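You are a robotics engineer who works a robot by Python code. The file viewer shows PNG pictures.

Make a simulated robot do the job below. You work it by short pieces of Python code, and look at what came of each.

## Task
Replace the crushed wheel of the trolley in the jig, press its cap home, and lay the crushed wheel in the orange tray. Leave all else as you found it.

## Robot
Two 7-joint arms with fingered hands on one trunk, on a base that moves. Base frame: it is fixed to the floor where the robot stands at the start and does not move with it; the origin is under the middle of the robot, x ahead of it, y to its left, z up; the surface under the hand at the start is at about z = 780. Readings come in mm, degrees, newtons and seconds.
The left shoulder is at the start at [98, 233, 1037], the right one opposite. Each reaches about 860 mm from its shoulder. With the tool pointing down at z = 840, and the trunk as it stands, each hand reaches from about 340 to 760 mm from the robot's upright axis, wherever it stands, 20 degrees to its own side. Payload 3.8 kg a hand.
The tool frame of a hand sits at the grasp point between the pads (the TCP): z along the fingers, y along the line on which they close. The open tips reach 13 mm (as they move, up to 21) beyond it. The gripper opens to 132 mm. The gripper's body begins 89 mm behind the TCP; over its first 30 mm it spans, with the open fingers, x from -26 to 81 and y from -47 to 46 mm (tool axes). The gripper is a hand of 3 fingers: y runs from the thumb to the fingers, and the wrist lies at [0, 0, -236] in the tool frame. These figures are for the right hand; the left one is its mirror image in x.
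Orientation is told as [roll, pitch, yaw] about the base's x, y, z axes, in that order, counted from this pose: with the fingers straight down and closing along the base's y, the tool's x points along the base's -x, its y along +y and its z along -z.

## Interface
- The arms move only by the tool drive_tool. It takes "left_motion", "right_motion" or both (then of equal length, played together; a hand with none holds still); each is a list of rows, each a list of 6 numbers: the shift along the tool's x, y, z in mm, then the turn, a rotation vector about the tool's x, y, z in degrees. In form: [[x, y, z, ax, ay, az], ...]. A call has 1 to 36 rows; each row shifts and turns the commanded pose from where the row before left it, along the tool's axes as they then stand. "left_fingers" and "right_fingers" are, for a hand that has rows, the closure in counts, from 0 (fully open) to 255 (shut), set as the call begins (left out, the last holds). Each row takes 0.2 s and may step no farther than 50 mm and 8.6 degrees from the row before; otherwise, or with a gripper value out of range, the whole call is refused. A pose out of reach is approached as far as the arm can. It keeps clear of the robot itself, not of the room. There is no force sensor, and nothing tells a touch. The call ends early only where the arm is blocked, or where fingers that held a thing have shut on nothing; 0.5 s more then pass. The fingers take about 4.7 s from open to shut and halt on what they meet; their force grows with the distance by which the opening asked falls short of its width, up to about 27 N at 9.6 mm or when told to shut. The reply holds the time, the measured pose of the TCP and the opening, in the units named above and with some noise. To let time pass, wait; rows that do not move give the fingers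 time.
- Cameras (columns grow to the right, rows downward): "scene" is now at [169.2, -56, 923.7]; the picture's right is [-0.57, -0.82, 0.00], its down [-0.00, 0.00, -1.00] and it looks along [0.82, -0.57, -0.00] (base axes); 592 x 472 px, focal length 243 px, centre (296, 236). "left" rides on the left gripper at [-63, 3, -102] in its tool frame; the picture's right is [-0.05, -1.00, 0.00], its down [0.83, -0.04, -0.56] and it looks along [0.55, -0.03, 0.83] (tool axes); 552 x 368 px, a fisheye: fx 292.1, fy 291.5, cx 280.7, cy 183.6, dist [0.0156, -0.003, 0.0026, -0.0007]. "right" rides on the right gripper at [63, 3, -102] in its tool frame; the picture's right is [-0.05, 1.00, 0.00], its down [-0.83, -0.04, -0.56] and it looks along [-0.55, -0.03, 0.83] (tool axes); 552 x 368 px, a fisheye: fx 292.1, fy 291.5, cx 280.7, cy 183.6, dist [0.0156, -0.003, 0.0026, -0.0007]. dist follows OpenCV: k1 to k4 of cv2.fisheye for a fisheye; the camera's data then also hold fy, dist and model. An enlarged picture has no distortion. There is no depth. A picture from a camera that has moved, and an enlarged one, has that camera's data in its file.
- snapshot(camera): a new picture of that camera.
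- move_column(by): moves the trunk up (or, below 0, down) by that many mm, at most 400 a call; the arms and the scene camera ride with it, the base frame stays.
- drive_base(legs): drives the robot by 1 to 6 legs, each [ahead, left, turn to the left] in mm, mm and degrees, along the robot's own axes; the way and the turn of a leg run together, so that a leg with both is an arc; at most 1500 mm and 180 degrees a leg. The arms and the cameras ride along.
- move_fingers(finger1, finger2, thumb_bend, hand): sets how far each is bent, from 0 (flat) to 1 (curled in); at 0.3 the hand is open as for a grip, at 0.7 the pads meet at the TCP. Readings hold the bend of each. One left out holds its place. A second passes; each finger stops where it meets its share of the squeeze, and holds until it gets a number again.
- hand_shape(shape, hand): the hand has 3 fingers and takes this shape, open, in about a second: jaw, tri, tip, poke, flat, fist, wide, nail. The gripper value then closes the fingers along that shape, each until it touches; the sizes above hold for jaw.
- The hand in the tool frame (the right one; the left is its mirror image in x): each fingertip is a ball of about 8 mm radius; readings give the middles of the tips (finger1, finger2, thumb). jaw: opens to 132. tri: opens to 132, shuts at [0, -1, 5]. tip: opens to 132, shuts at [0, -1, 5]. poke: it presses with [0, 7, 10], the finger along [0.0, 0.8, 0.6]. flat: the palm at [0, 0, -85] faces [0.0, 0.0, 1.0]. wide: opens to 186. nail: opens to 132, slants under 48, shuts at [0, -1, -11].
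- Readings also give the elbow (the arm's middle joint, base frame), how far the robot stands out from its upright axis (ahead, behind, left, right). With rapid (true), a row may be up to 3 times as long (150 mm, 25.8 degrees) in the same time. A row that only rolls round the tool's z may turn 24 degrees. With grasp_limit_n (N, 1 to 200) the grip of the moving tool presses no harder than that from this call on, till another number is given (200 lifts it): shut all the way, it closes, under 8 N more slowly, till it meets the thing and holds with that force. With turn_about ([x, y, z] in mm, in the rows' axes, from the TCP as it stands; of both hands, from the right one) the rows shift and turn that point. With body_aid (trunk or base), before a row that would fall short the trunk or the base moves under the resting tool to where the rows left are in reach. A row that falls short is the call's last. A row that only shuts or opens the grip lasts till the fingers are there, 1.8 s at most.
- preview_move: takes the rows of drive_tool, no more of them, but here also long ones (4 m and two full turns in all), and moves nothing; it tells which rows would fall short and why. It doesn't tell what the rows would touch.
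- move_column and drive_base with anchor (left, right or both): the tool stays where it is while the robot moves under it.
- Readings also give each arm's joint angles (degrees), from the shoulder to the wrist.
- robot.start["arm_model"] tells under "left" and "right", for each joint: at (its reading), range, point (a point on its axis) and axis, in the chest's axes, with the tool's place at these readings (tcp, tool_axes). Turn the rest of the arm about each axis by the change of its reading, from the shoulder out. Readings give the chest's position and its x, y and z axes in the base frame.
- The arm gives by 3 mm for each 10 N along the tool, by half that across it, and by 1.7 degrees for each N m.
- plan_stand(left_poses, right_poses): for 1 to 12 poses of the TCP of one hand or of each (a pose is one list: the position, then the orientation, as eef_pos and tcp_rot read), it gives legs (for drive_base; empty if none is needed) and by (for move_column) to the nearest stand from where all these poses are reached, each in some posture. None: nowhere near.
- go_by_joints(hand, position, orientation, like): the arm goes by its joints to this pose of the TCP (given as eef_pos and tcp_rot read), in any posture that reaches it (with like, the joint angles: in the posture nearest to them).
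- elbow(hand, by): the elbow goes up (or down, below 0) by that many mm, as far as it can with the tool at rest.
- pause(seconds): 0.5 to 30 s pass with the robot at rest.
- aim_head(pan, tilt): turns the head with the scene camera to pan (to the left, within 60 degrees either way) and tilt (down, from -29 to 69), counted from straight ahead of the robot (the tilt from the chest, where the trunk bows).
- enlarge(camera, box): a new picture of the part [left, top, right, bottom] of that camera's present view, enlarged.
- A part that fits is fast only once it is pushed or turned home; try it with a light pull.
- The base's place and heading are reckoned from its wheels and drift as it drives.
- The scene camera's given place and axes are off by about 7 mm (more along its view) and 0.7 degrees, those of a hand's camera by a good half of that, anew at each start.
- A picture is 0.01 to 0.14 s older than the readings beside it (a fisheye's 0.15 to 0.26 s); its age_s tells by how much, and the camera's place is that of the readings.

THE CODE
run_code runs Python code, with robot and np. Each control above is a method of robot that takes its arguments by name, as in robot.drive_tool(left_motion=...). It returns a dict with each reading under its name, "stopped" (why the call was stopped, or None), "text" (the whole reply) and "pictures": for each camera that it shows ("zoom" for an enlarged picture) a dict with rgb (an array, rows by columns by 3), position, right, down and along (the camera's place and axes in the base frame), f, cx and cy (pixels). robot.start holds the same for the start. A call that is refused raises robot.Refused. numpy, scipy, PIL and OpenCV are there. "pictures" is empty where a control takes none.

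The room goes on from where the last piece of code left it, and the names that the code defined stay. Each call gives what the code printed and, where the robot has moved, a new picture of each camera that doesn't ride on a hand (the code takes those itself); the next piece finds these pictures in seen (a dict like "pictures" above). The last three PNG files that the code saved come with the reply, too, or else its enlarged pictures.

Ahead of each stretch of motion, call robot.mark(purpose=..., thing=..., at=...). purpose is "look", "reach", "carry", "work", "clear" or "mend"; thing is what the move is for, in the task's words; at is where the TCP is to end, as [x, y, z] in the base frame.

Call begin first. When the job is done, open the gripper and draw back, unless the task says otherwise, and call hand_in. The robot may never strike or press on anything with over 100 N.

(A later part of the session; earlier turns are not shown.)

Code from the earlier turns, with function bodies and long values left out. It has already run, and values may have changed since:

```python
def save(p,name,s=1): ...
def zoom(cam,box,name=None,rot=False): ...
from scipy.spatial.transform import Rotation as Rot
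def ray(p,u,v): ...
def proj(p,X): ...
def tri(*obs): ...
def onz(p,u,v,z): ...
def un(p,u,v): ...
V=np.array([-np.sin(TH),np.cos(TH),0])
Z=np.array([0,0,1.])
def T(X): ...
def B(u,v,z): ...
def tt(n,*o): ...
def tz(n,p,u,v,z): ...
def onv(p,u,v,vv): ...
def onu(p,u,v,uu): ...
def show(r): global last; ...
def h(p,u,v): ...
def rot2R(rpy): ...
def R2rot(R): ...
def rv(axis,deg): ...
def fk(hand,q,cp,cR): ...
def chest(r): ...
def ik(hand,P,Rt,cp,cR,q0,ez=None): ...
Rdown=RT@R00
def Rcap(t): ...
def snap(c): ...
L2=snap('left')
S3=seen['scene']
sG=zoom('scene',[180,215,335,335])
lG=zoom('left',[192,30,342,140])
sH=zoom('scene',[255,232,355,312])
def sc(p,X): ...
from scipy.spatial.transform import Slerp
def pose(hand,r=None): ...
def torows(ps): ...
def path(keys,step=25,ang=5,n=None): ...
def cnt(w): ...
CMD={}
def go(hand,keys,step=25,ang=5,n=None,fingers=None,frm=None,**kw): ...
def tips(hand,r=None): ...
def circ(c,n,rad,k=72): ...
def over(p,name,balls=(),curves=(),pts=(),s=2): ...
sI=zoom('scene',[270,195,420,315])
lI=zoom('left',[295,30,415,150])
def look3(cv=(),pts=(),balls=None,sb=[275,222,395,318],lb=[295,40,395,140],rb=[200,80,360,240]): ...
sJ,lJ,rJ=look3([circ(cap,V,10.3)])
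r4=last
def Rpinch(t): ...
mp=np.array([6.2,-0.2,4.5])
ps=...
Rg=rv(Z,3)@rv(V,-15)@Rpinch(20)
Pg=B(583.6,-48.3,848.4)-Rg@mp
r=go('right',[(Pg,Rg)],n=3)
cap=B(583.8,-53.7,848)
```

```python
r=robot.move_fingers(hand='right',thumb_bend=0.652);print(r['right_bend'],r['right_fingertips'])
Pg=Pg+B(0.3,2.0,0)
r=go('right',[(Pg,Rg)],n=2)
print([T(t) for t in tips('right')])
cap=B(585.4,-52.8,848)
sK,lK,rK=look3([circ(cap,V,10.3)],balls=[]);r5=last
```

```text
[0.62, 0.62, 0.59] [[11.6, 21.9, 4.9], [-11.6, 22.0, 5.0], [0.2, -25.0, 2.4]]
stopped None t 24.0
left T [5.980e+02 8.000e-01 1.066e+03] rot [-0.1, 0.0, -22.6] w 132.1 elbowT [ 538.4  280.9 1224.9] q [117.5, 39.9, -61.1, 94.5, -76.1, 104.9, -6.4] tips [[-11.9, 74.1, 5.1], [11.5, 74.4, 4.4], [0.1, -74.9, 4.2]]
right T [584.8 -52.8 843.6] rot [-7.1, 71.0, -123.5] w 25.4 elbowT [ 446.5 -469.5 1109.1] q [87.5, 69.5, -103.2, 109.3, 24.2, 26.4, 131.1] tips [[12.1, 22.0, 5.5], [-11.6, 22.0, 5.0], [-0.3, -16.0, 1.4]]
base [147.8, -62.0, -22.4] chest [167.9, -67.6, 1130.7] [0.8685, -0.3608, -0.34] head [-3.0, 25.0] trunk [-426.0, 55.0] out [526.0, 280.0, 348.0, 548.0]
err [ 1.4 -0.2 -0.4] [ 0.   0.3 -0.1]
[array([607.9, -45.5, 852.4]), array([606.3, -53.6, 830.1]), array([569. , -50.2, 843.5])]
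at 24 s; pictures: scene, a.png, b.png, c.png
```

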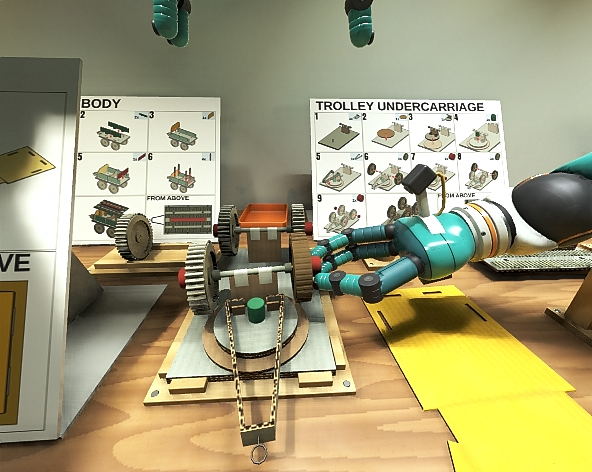

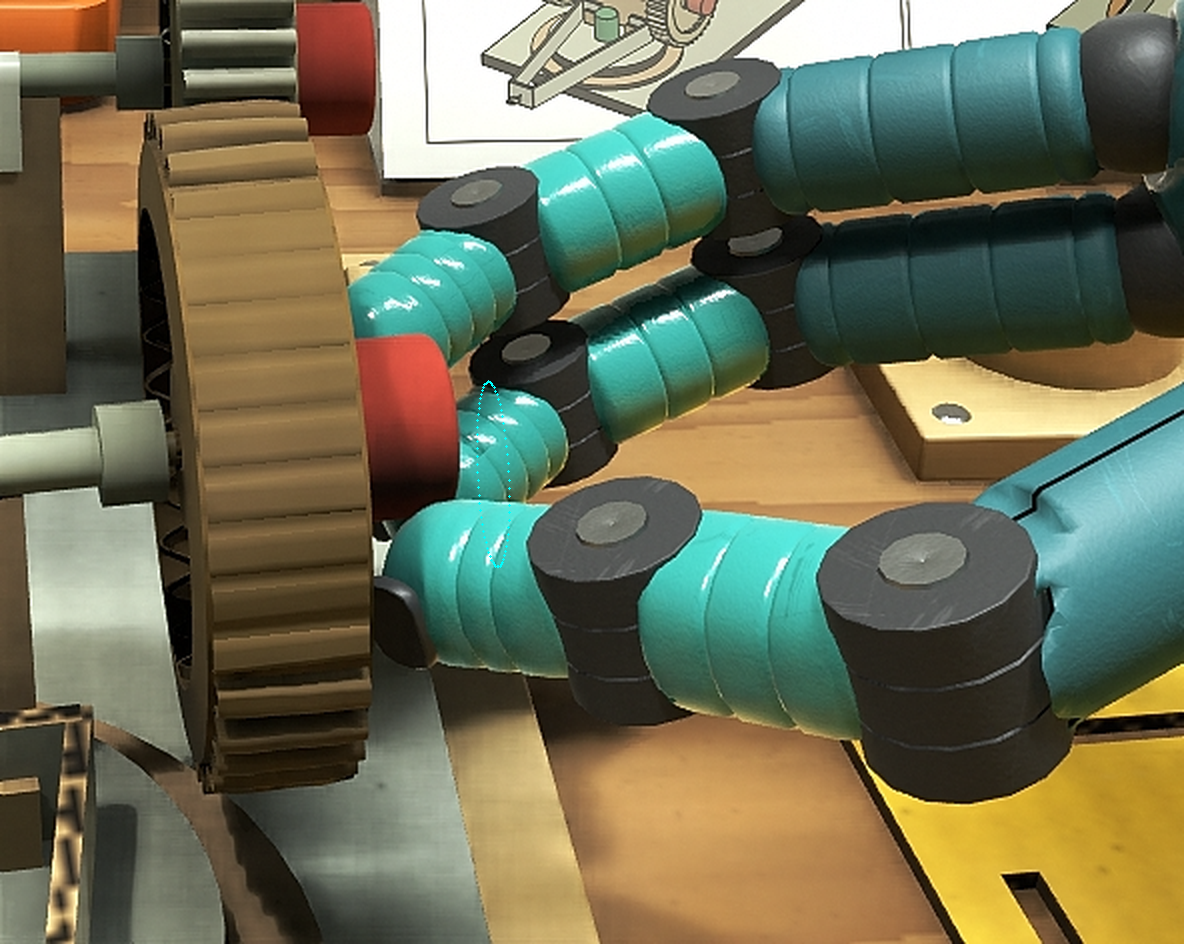

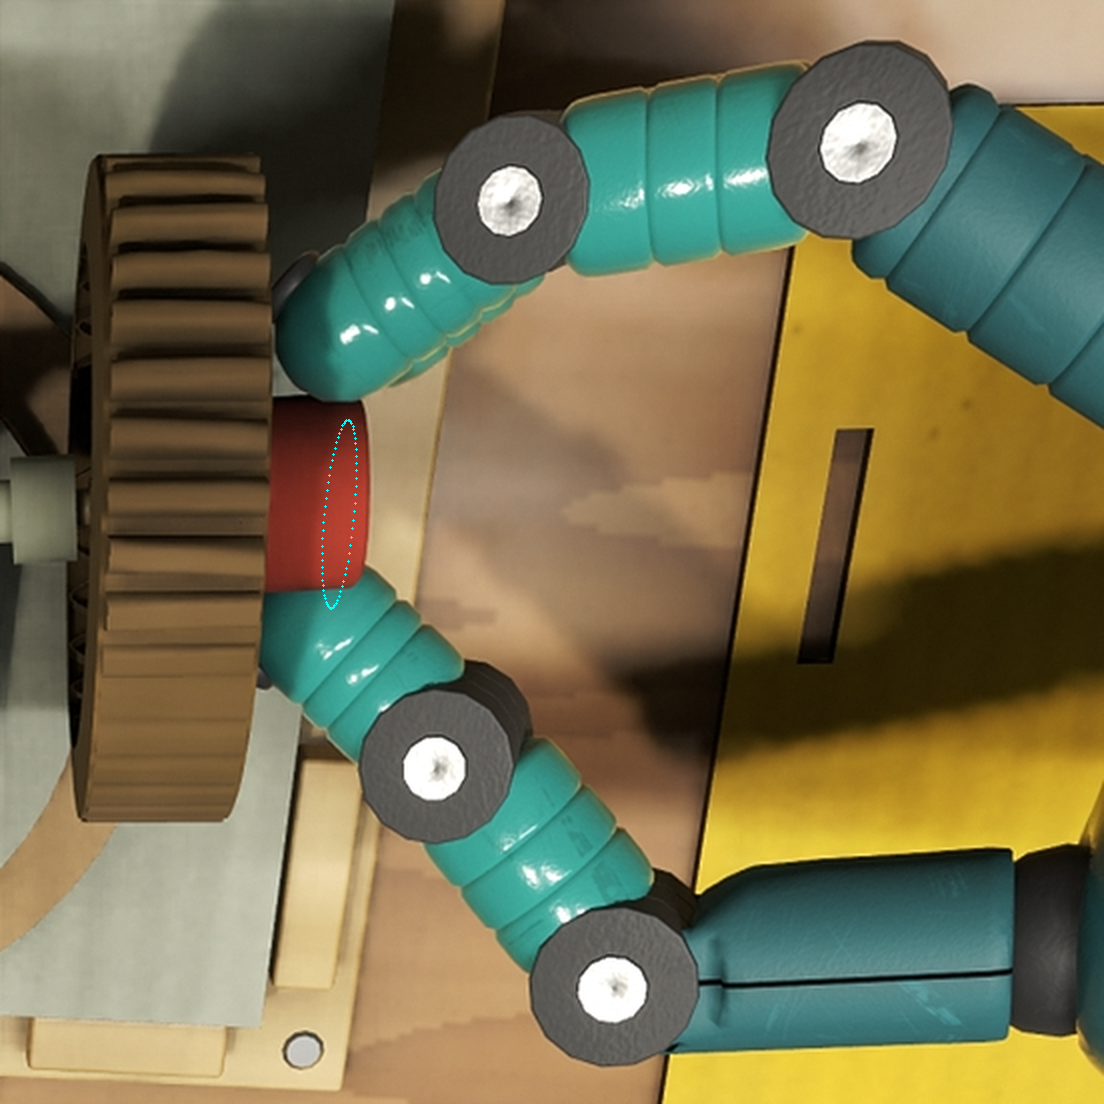

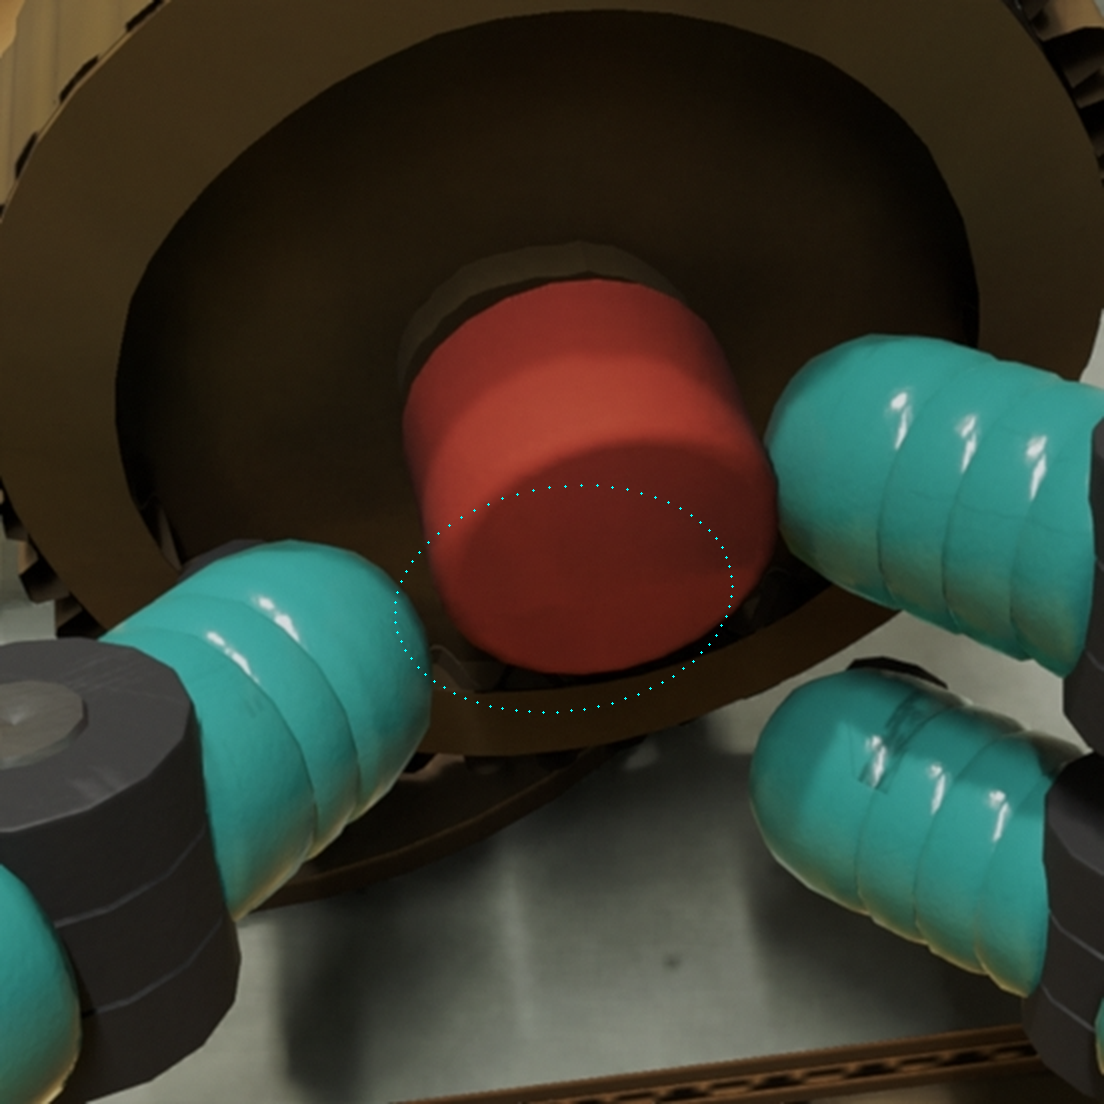

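```python
def fix(p,ref,off):
    q=dict(p)
    for k in('right','down','along'):q[k]=ref[k]
    q['position']=ref['position']+off;return q
for p in (S3,sG,sH,sI,sJ,sK): print(p['position'],p['along'])
for p in (L2,lG,lI,lJ,lK): print(p['position'],p['along'])
so=B(-1.3,-3.2,-2.0);lo=B(0.3,4.3,0)
s=fix(sK,sJ,so);l=fix(lK,lJ,lo)
tt('thumb',h(s,463,580),h(l,328,625));tt('f1',h(s,405,325),h(l,346,331));tt('cap end',h(s,443,426),h(l,357,492));tt('collar',h(s,99,456),h(l,14,510))
s=fix(sJ,sJ,so);l=fix(lJ,lJ,lo)
tt('thumb',h(s,642,590),h(l,465,750));tt('f1',h(s,540,309),h(l,497,415));tt('cap end',h(s,490,473),h(l,397,548));tt('collar',h(s,145,481),h(l,57,535))
print([T(t) for t in tips('right',r4)])
```

```text
[ 331.7 -141.4  995.8] [ 0.818  -0.3911 -0.4217]
[ 331.7 -141.4  995.8] [ 0.818  -0.3911 -0.4217]
[ 331.7 -141.4  995.8] [ 0.818  -0.3911 -0.4217]
[ 331.6 -141.3  994.3] [ 0.818  -0.3911 -0.4219]
[ 331.6 -141.4  995.5] [ 0.818  -0.3911 -0.4218]
[ 331.7 -141.5  995.4] [ 0.818  -0.391  -0.4219]
[ 612.2 -244.3 1170.5] [-0.5224  0.1858 -0.8323]
[ 612.2 -244.3 1170.5] [-0.5224  0.1858 -0.8323]
[ 612.2 -244.2 1170.3] [-0.5223  0.1858 -0.8323]
[ 612.1 -244.3 1170.3] [-0.5222  0.1858 -0.8324]
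[ 612.2 -244.3 1170.2] [-0.5224  0.1859 -0.8322]
thumb [571.1 -50.5 841.1] [0.3, 0.3]
f1 [606.2 -47.4 852.8] [1.5, 1.5]
cap end [588.7 -50.5 849.7] [0.4, 0.4]
collar [585.  -11.3 849.6] [0.6, 0.6]
thumb [558.7 -67.4 848. ] [0.3, 0.3]
f1 [599.3 -63.2 858.5] [0.3, 0.3]
cap end [582.1 -55.7 847.5] [0.4, 0.4]
collar [582.  -16.4 848. ] [0.5, 0.5]
[array([600.5, -62. , 858.6]), array([600.4, -67.4, 835.7]), array([557.5, -67.3, 847.8])]
at 24 s; pictures: none, as the robot has not moved
```

```python
Pg=Pg+B(0.8,-0.6,1.2)
r=robot.drive_tool(right_motion=torows([CMD['right'],(Pg,Rg)])+[[0]*6]*4,right_fingers=241);show(r);CMD['right']=(Pg,Rg)
print(T(Pg),[T(t) for t in tips('right')],r['right_bend'])
sK,lK,rK=look3(balls=[]);r5=last
```

```text
stopped None t 25.6
left T [5.9790e+02 6.0000e-01 1.0661e+03] rot [-0.1, 0.0, -22.6] w 132.1 elbowT [ 538.4  280.9 1224.9] q [117.5, 39.9, -61.1, 94.5, -76.1, 104.9, -6.4] tips [[-11.9, 74.1, 5.1], [11.5, 74.4, 4.4], [0.1, -74.9, 4.2]]
right T [584.4 -52.4 844.4] rot [-7.1, 71.0, -123.6] w 11.0 elbowT [ 443.  -470.8 1109.7] q [87.6, 69.6, -103.2, 109.4, 24.2, 26.4, 131.3] tips [[12.6, 19.0, 4.7], [-11.6, 5.2, 1.7], [-0.2, -12.0, 3.7]]
base [147.8, -62.1, -22.4] chest [167.8, -67.5, 1130.7] [0.8684, -0.3609, -0.3399] head [-3.0, 25.0] trunk [-426.0, 55.0] out [526.0, 280.0, 348.0, 548.0]
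[584.2 -53.1 845.2] [array([604.4, -45.6, 854. ]), array([588.9, -54.9, 832.7]), array([572.7, -48. , 843.5])] [0.64, 0.72, 0.68]
at 26 s; pictures: scene, a.png, b.png, c.png
```

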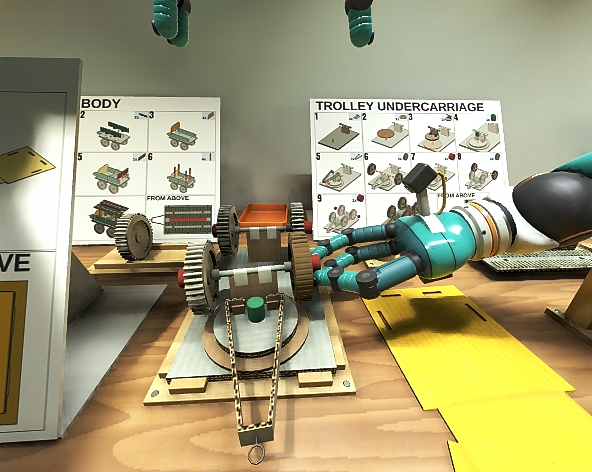

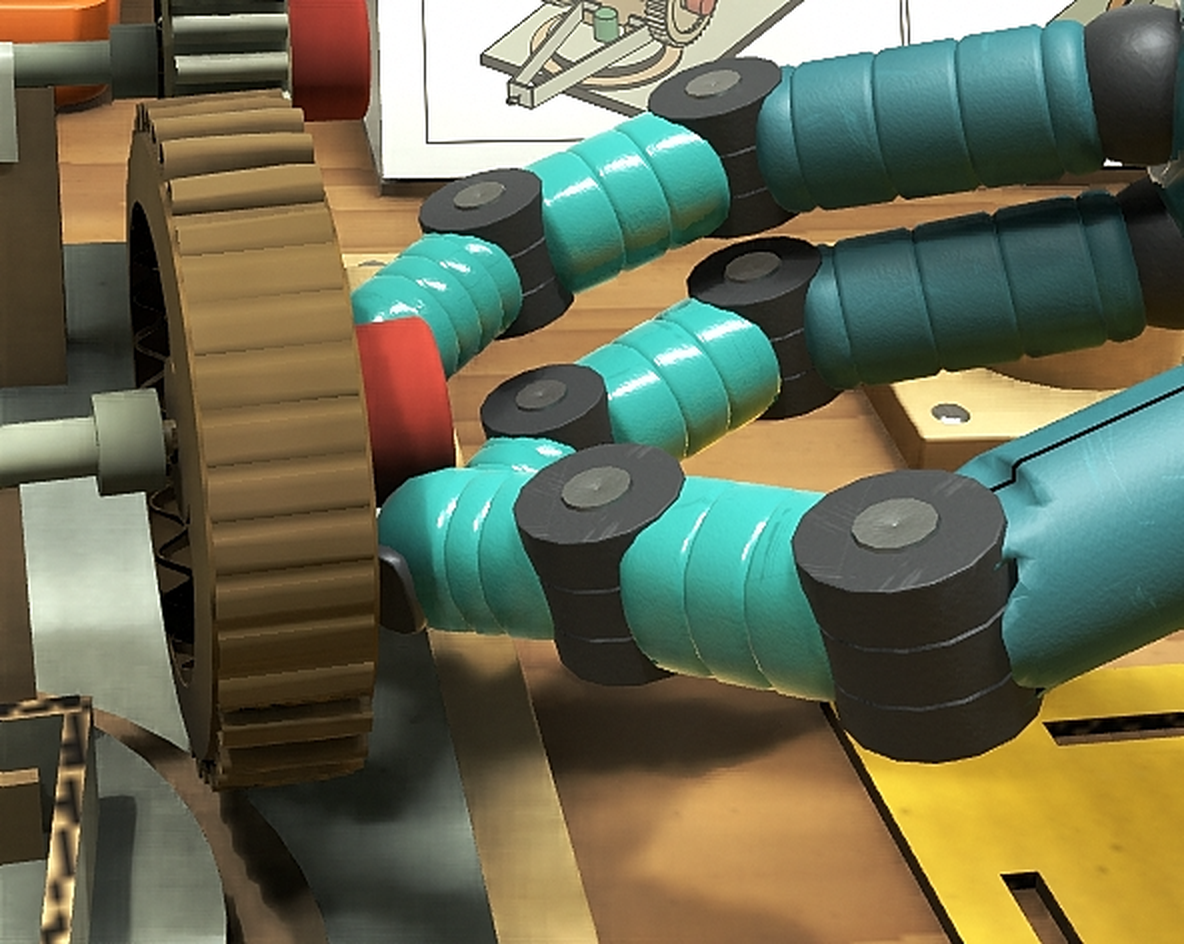

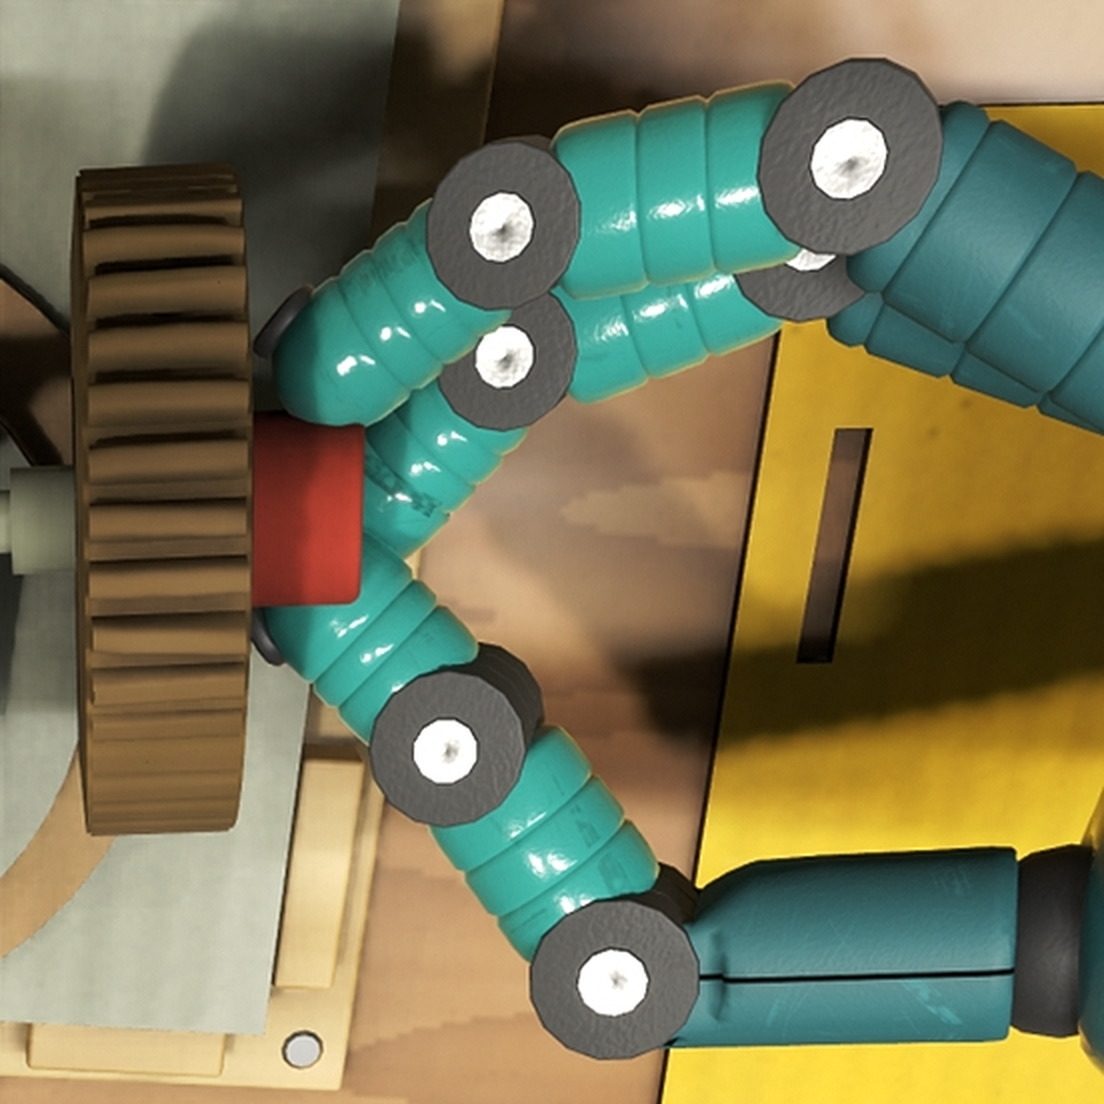

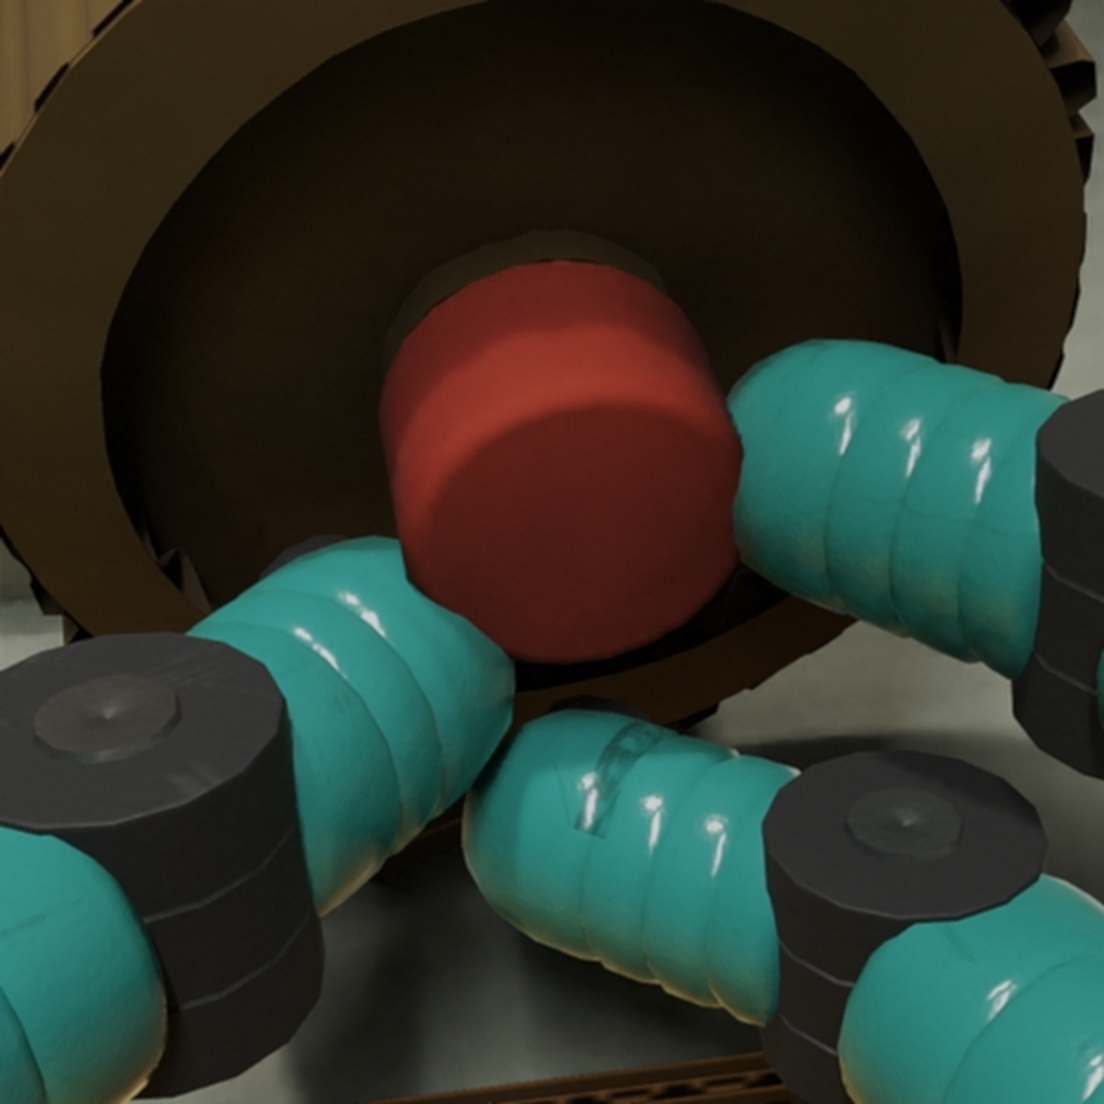

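```python
s=fix(sG,sJ,so);l=fix(lG,lJ,lo)
tt('drawbar end L',h(s,380,655),h(l,400,604));tt('drawbar end R',h(s,806,643),h(l,737,621));tt('green',h(s,585,690),h(l,566,686))
tt('collar L inner',h(s,345,455),h(l,346,551));tt('collar R inner',h(s,836,443),h(l,779,572));tt('collar R outer',h(s,886,441),h(l,823,574))
print('plate',T(onu(*h(s,412,482),580)),T(onu(*h(s,775,472),580)))
RL90=rv(Z,90)@Rdown
robot.mark(purpose='reach',thing='trolley (steady its front bogie)',at=B(582,18,843).tolist())
r=go('left',[(B(582,18,900),RL90)],n=18,fingers=cnt(30))
sM,lM,rM=look3(balls=[],lb=[150,30,420,300])
```

```text
drawbar end L [568.4  48.1 824.5] [0.8, 0.8]
drawbar end R [567.6 -11.3 824.1] [0.4, 0.4]
green [555.8  18.6 827.4] [0.7, 0.7]
collar L inner [582.6  53.3 848.2] [1.2, 1.2]
collar R inner [582.  -16.4 847.7] [0.3, 0.3]
collar R outer [582.  -23.6 847.8] [0.3, 0.3]
plate [580.   42.8 845. ] [580.   -8.  844.5]
stopped None t 29.8
left T [581.6  18.8 900. ] rot [0.0, -0.2, 68.0] w 29.4 elbowT [ 542.4  310.6 1163.8] q [108.5, 43.4, -79.2, 107.8, -86.7, 84.1, 88.2] tips [[-12.5, 22.5, 4.7], [11.6, 23.1, 4.9], [0.2, -23.8, 3.9]]
right T [584.4 -52.5 844.5] rot [-7.1, 71.0, -123.6] w 10.7 elbowT [ 443.  -470.8 1109.7] q [87.7, 69.6, -103.2, 109.4, 24.2, 26.4, 131.3] tips [[12.4, 16.8, 5.9], [-12.2, 7.6, 4.3], [0.5, -12.0, 3.2]]
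base [147.8, -62.1, -22.4] chest [167.9, -67.6, 1130.6] [0.8684, -0.3609, -0.3402] head [-3.0, 25.0] trunk [-426.0, 55.0] out [489.0, 280.0, 373.0, 548.0]
err [-0.4  0.8  0. ] [ 0.2 -0.   0. ]
at 30 s; pictures: scene, a.png, b.png, c.png
```

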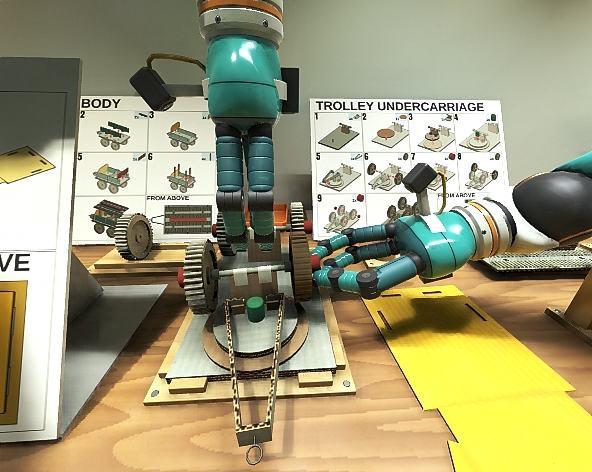

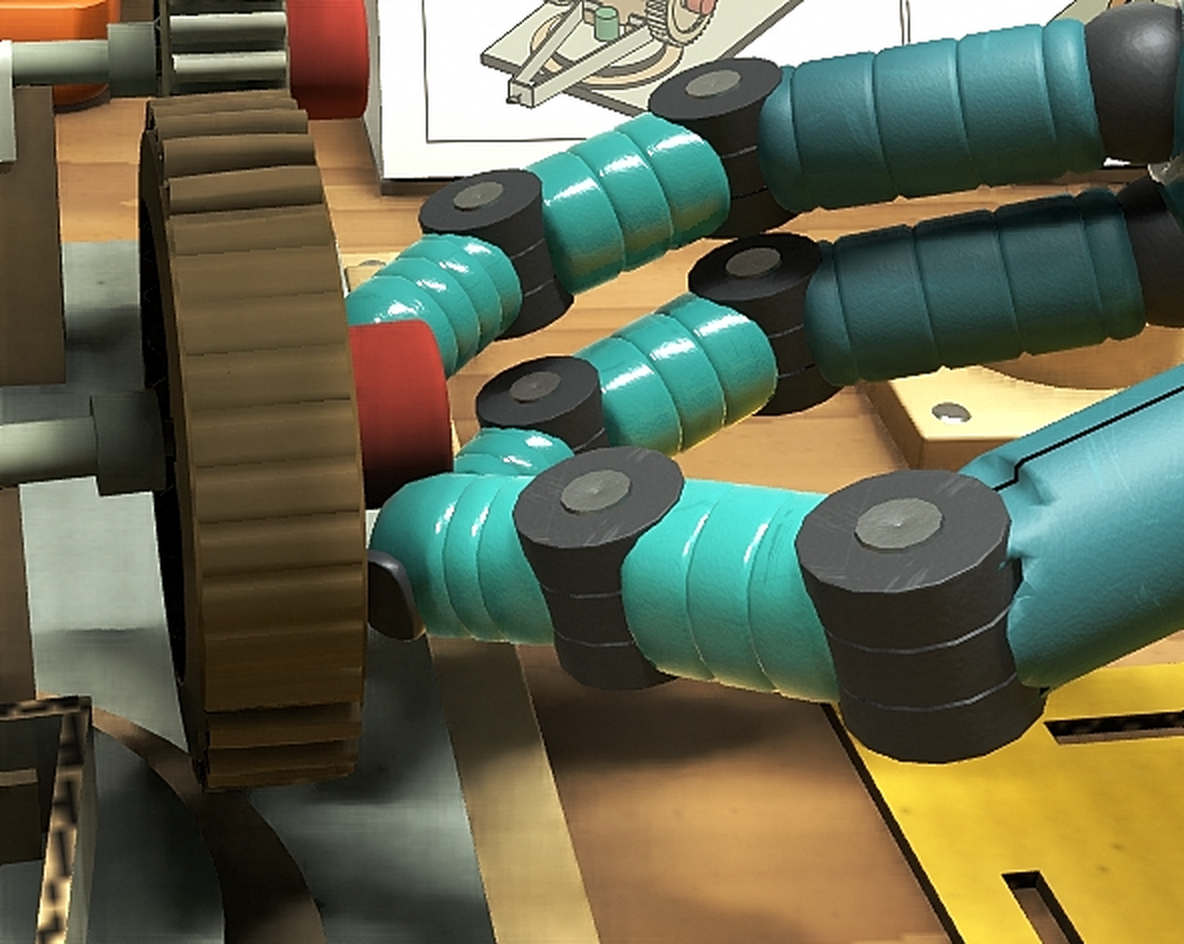

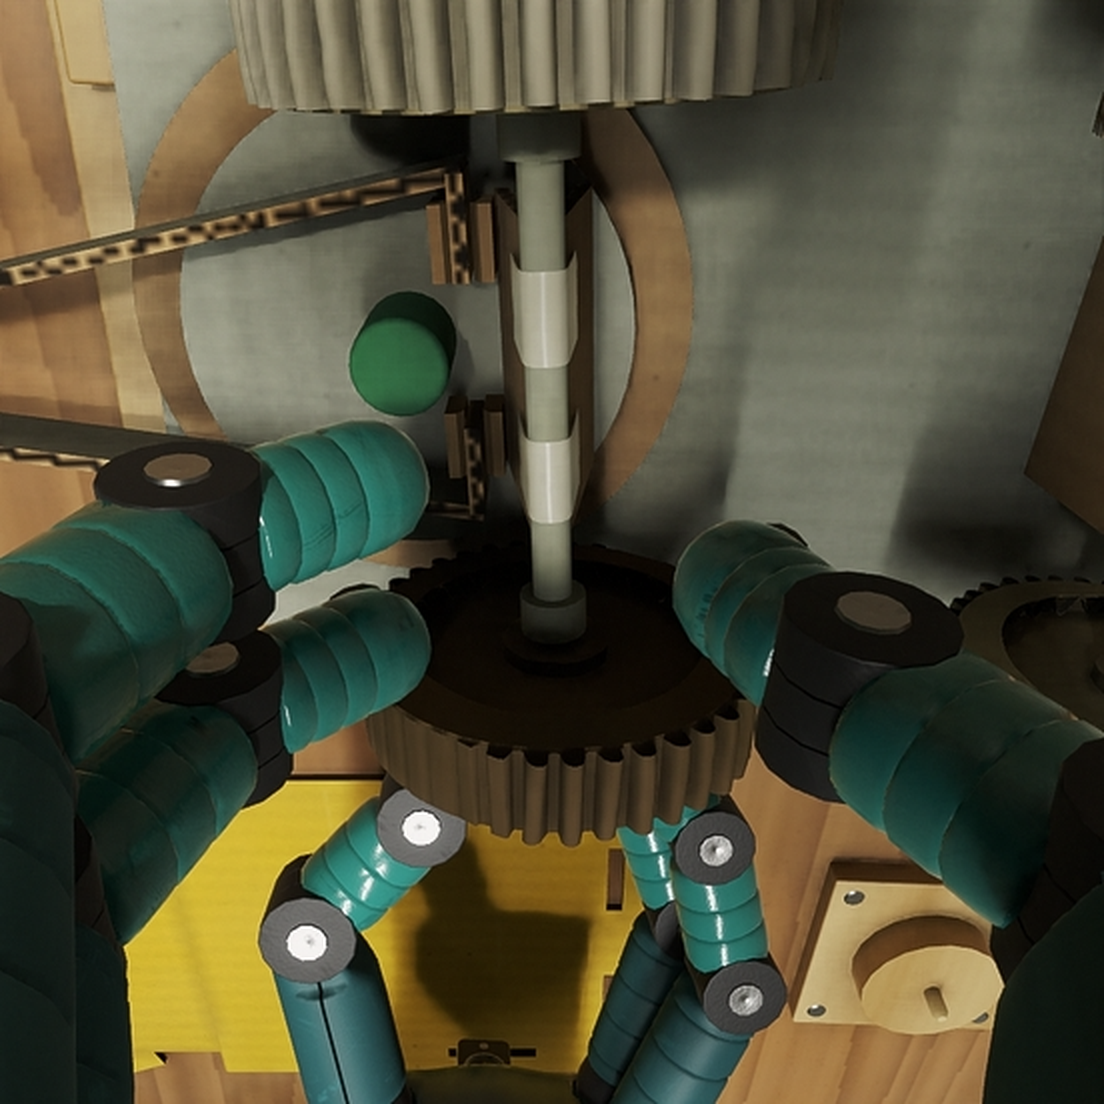

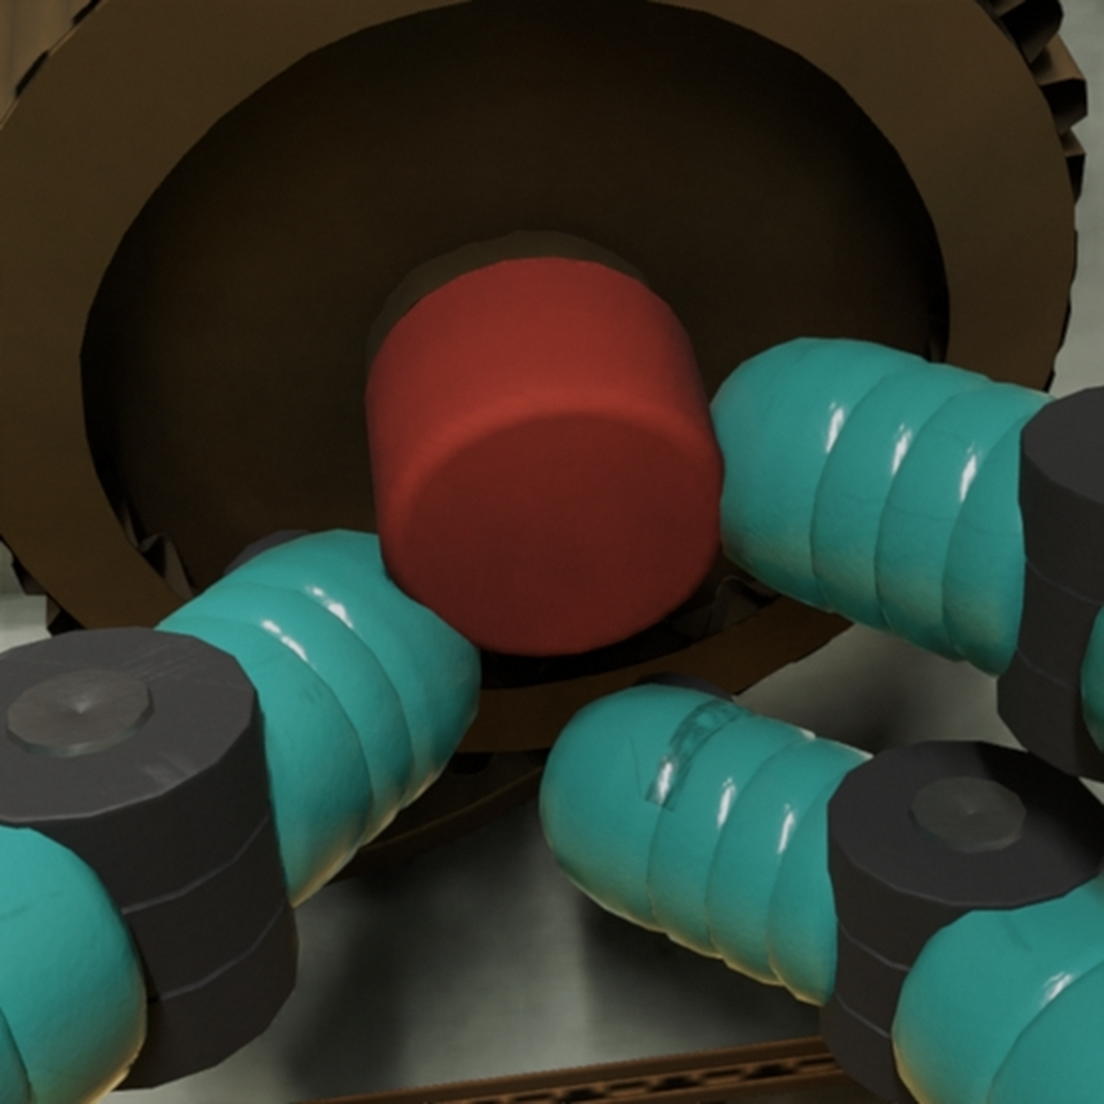

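```python
def go2(lk,rk,n,lf=None,rf=None,pre=0,post=0,**kw):
    a={}
    for hd,k,f in(('left',lk,lf),('right',rk,rf)):
        a[hd+'_motion']=[[0]*6]*pre+torows(path([CMD.get(hd) or pose(hd)]+k,n=n))+[[0]*6]*post
        if f is not None:a[hd+'_fingers']=f
    r=robot.drive_tool(**a,**kw);show(r)
    for hd,k in(('left',lk),('right',rk)):
        CMD[hd]=k[-1] if not r['stopped'] else None
        print(hd,'err',T(pose(hd)[0]-k[-1][0]))
    return r
Rg=rv(Z,0.5)@rv(V,-15)@Rpinch(20)
def Pp(u,v,z,Rm=None): 
    Rm=Rg if Rm is None else Rm
    return (B(u,v,z)-Rm@mp,Rm)
r=go2([(B(582,18,845),RL90)],[Pp(583,-58,848.3)],n=8,rf=cnt(32),pre=1)
sM,lM,rM=look3(balls=[],sb=[195,200,375,344],lb=[150,30,420,300])
```

```text
stopped None t 32.8
left T [581.1  17.8 845.2] rot [0.0, -0.2, 67.9] w 29.4 elbowT [ 543.   307.6 1135.1] q [103.6, 41.2, -82.7, 106.9, -92.9, 80.3, 88.6] tips [[-12.5, 22.5, 4.7], [11.6, 23.1, 4.9], [0.2, -23.8, 3.9]]
right T [581.8 -63.5 841.9] rot [-6.8, 71.1, -125.5] w 31.3 elbowT [ 435.4 -482.7 1105.8] q [85.3, 71.6, -101.6, 111.0, 25.4, 25.1, 129.3] tips [[12.3, 23.2, 6.0], [-12.3, 23.9, 4.1], [0.3, -24.6, 5.0]]
base [147.8, -62.0, -22.4] chest [167.8, -67.5, 1130.6] [0.8684, -0.3609, -0.3401] head [-3.0, 25.0] trunk [-426.0, 55.0] out [488.0, 280.0, 372.0, 557.0]
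left err [-0.9 -0.2  0.2]
right err [-0.4  0.8 -2. ]
at 33 s; pictures: scene, a.png, b.png, c.png
```

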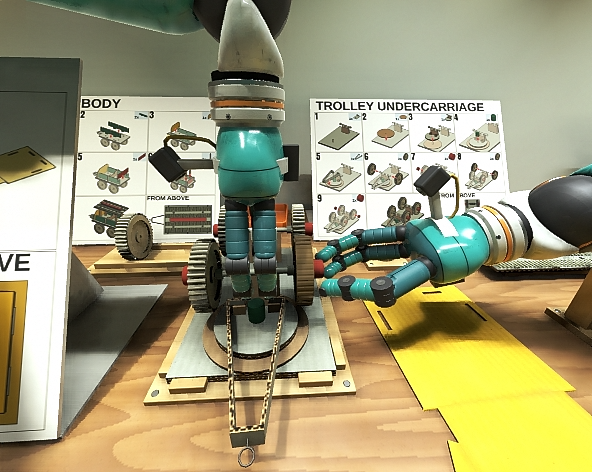

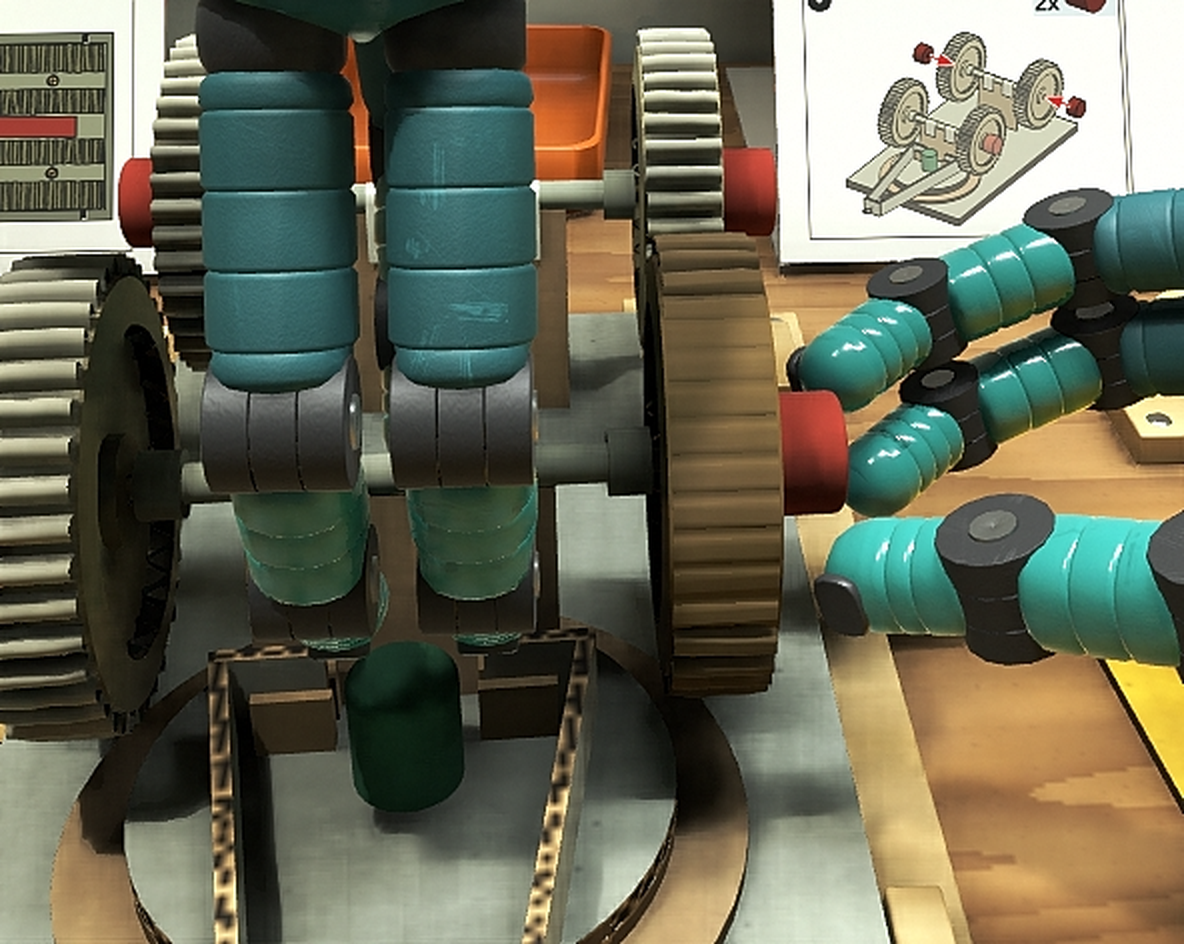

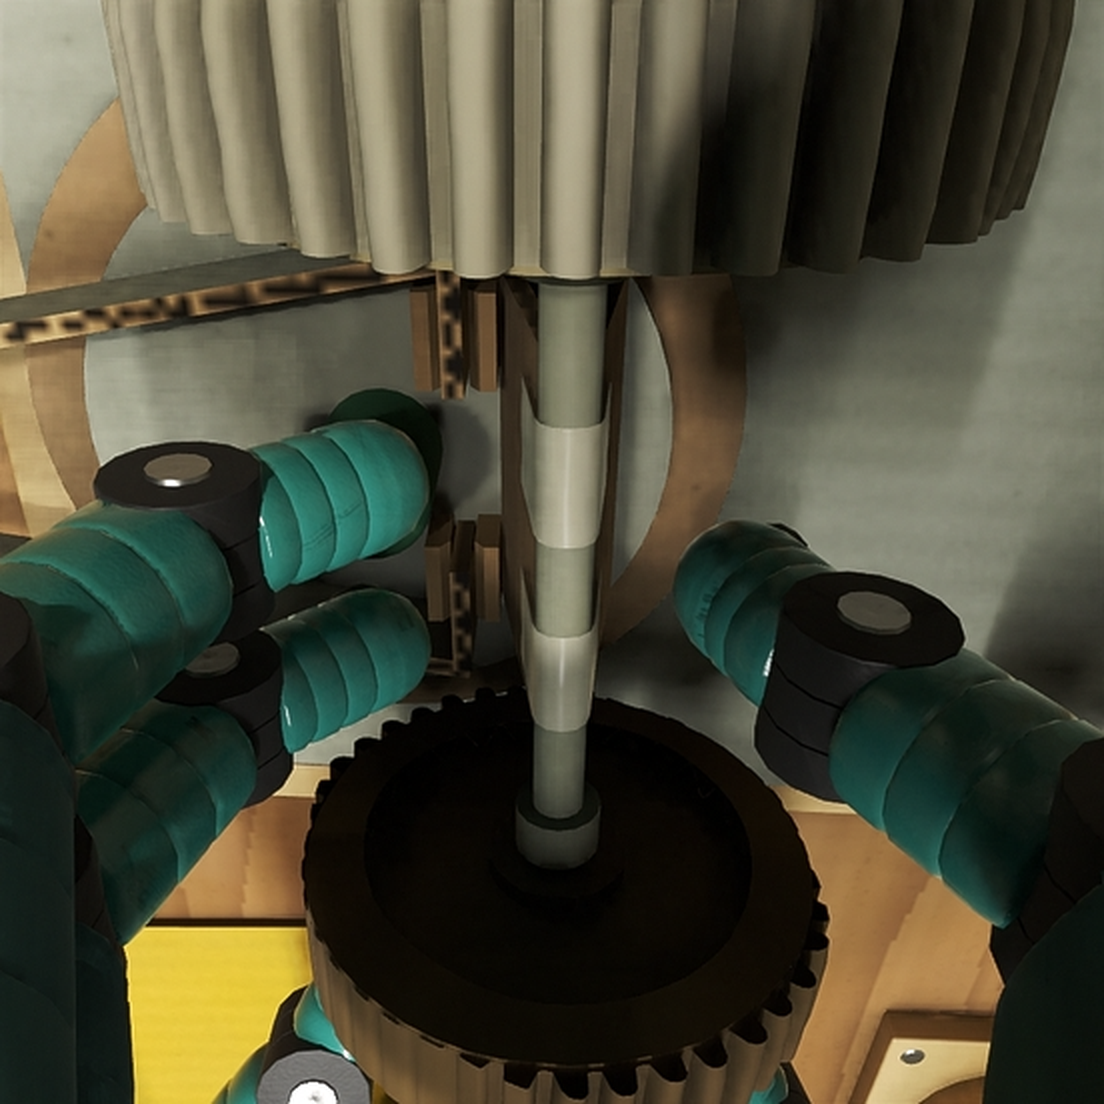

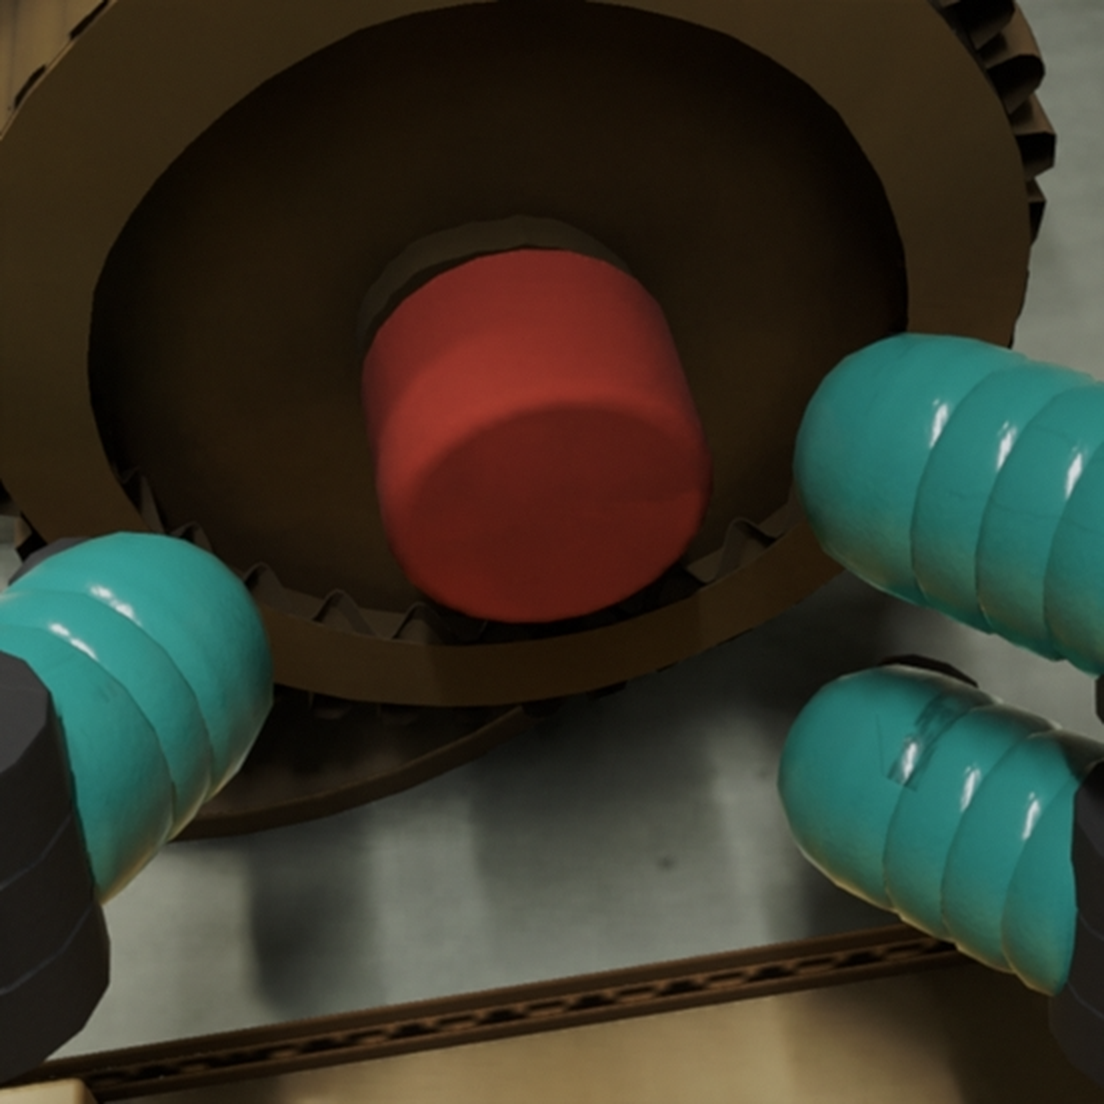

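```python
robot.mark(purpose='work',thing='trolley (hold its front bogie steady)',at=B(582.8,18,843.5).tolist())
k=(B(582.8,18,844.5),RL90)
r=robot.drive_tool(left_motion=torows([CMD['left'],k])+[[0]*6]*6+[[0,0,1,0,0,0]],left_fingers=255,grasp_limit_n=18);show(r);CMD['left']=(B(582.8,18,843.5),RL90)
sM,lM,rM=look3(balls=[],lb=[150,30,420,300]);r6=last
```

```text
stopped None t 35.8
left T [582.8  18.6 845.2] rot [0.0, -0.2, 67.9] w 1.7 elbowT [ 543.   307.6 1135.1] q [103.6, 41.1, -82.7, 106.5, -92.9, 80.3, 88.4] tips [[-12.0, 9.5, 5.4], [11.9, 9.2, 5.6], [-0.1, -8.9, 4.0]]
right T [581.8 -63.4 841.8] rot [-6.8, 71.1, -125.6] w 31.3 elbowT [ 435.4 -482.7 1105.8] q [85.3, 71.6, -101.7, 111.0, 25.4, 25.2, 129.3] tips [[12.3, 23.2, 6.0], [-12.3, 23.9, 4.1], [0.3, -24.6, 5.0]]
base [147.8, -62.1, -22.4] chest [167.9, -67.5, 1130.6] [0.8684, -0.3609, -0.3401] head [-3.0, 25.0] trunk [-426.0, 55.0] out [484.0, 280.0, 372.0, 557.0]
at 36 s; pictures: scene, a.png, b.png, c.png
```

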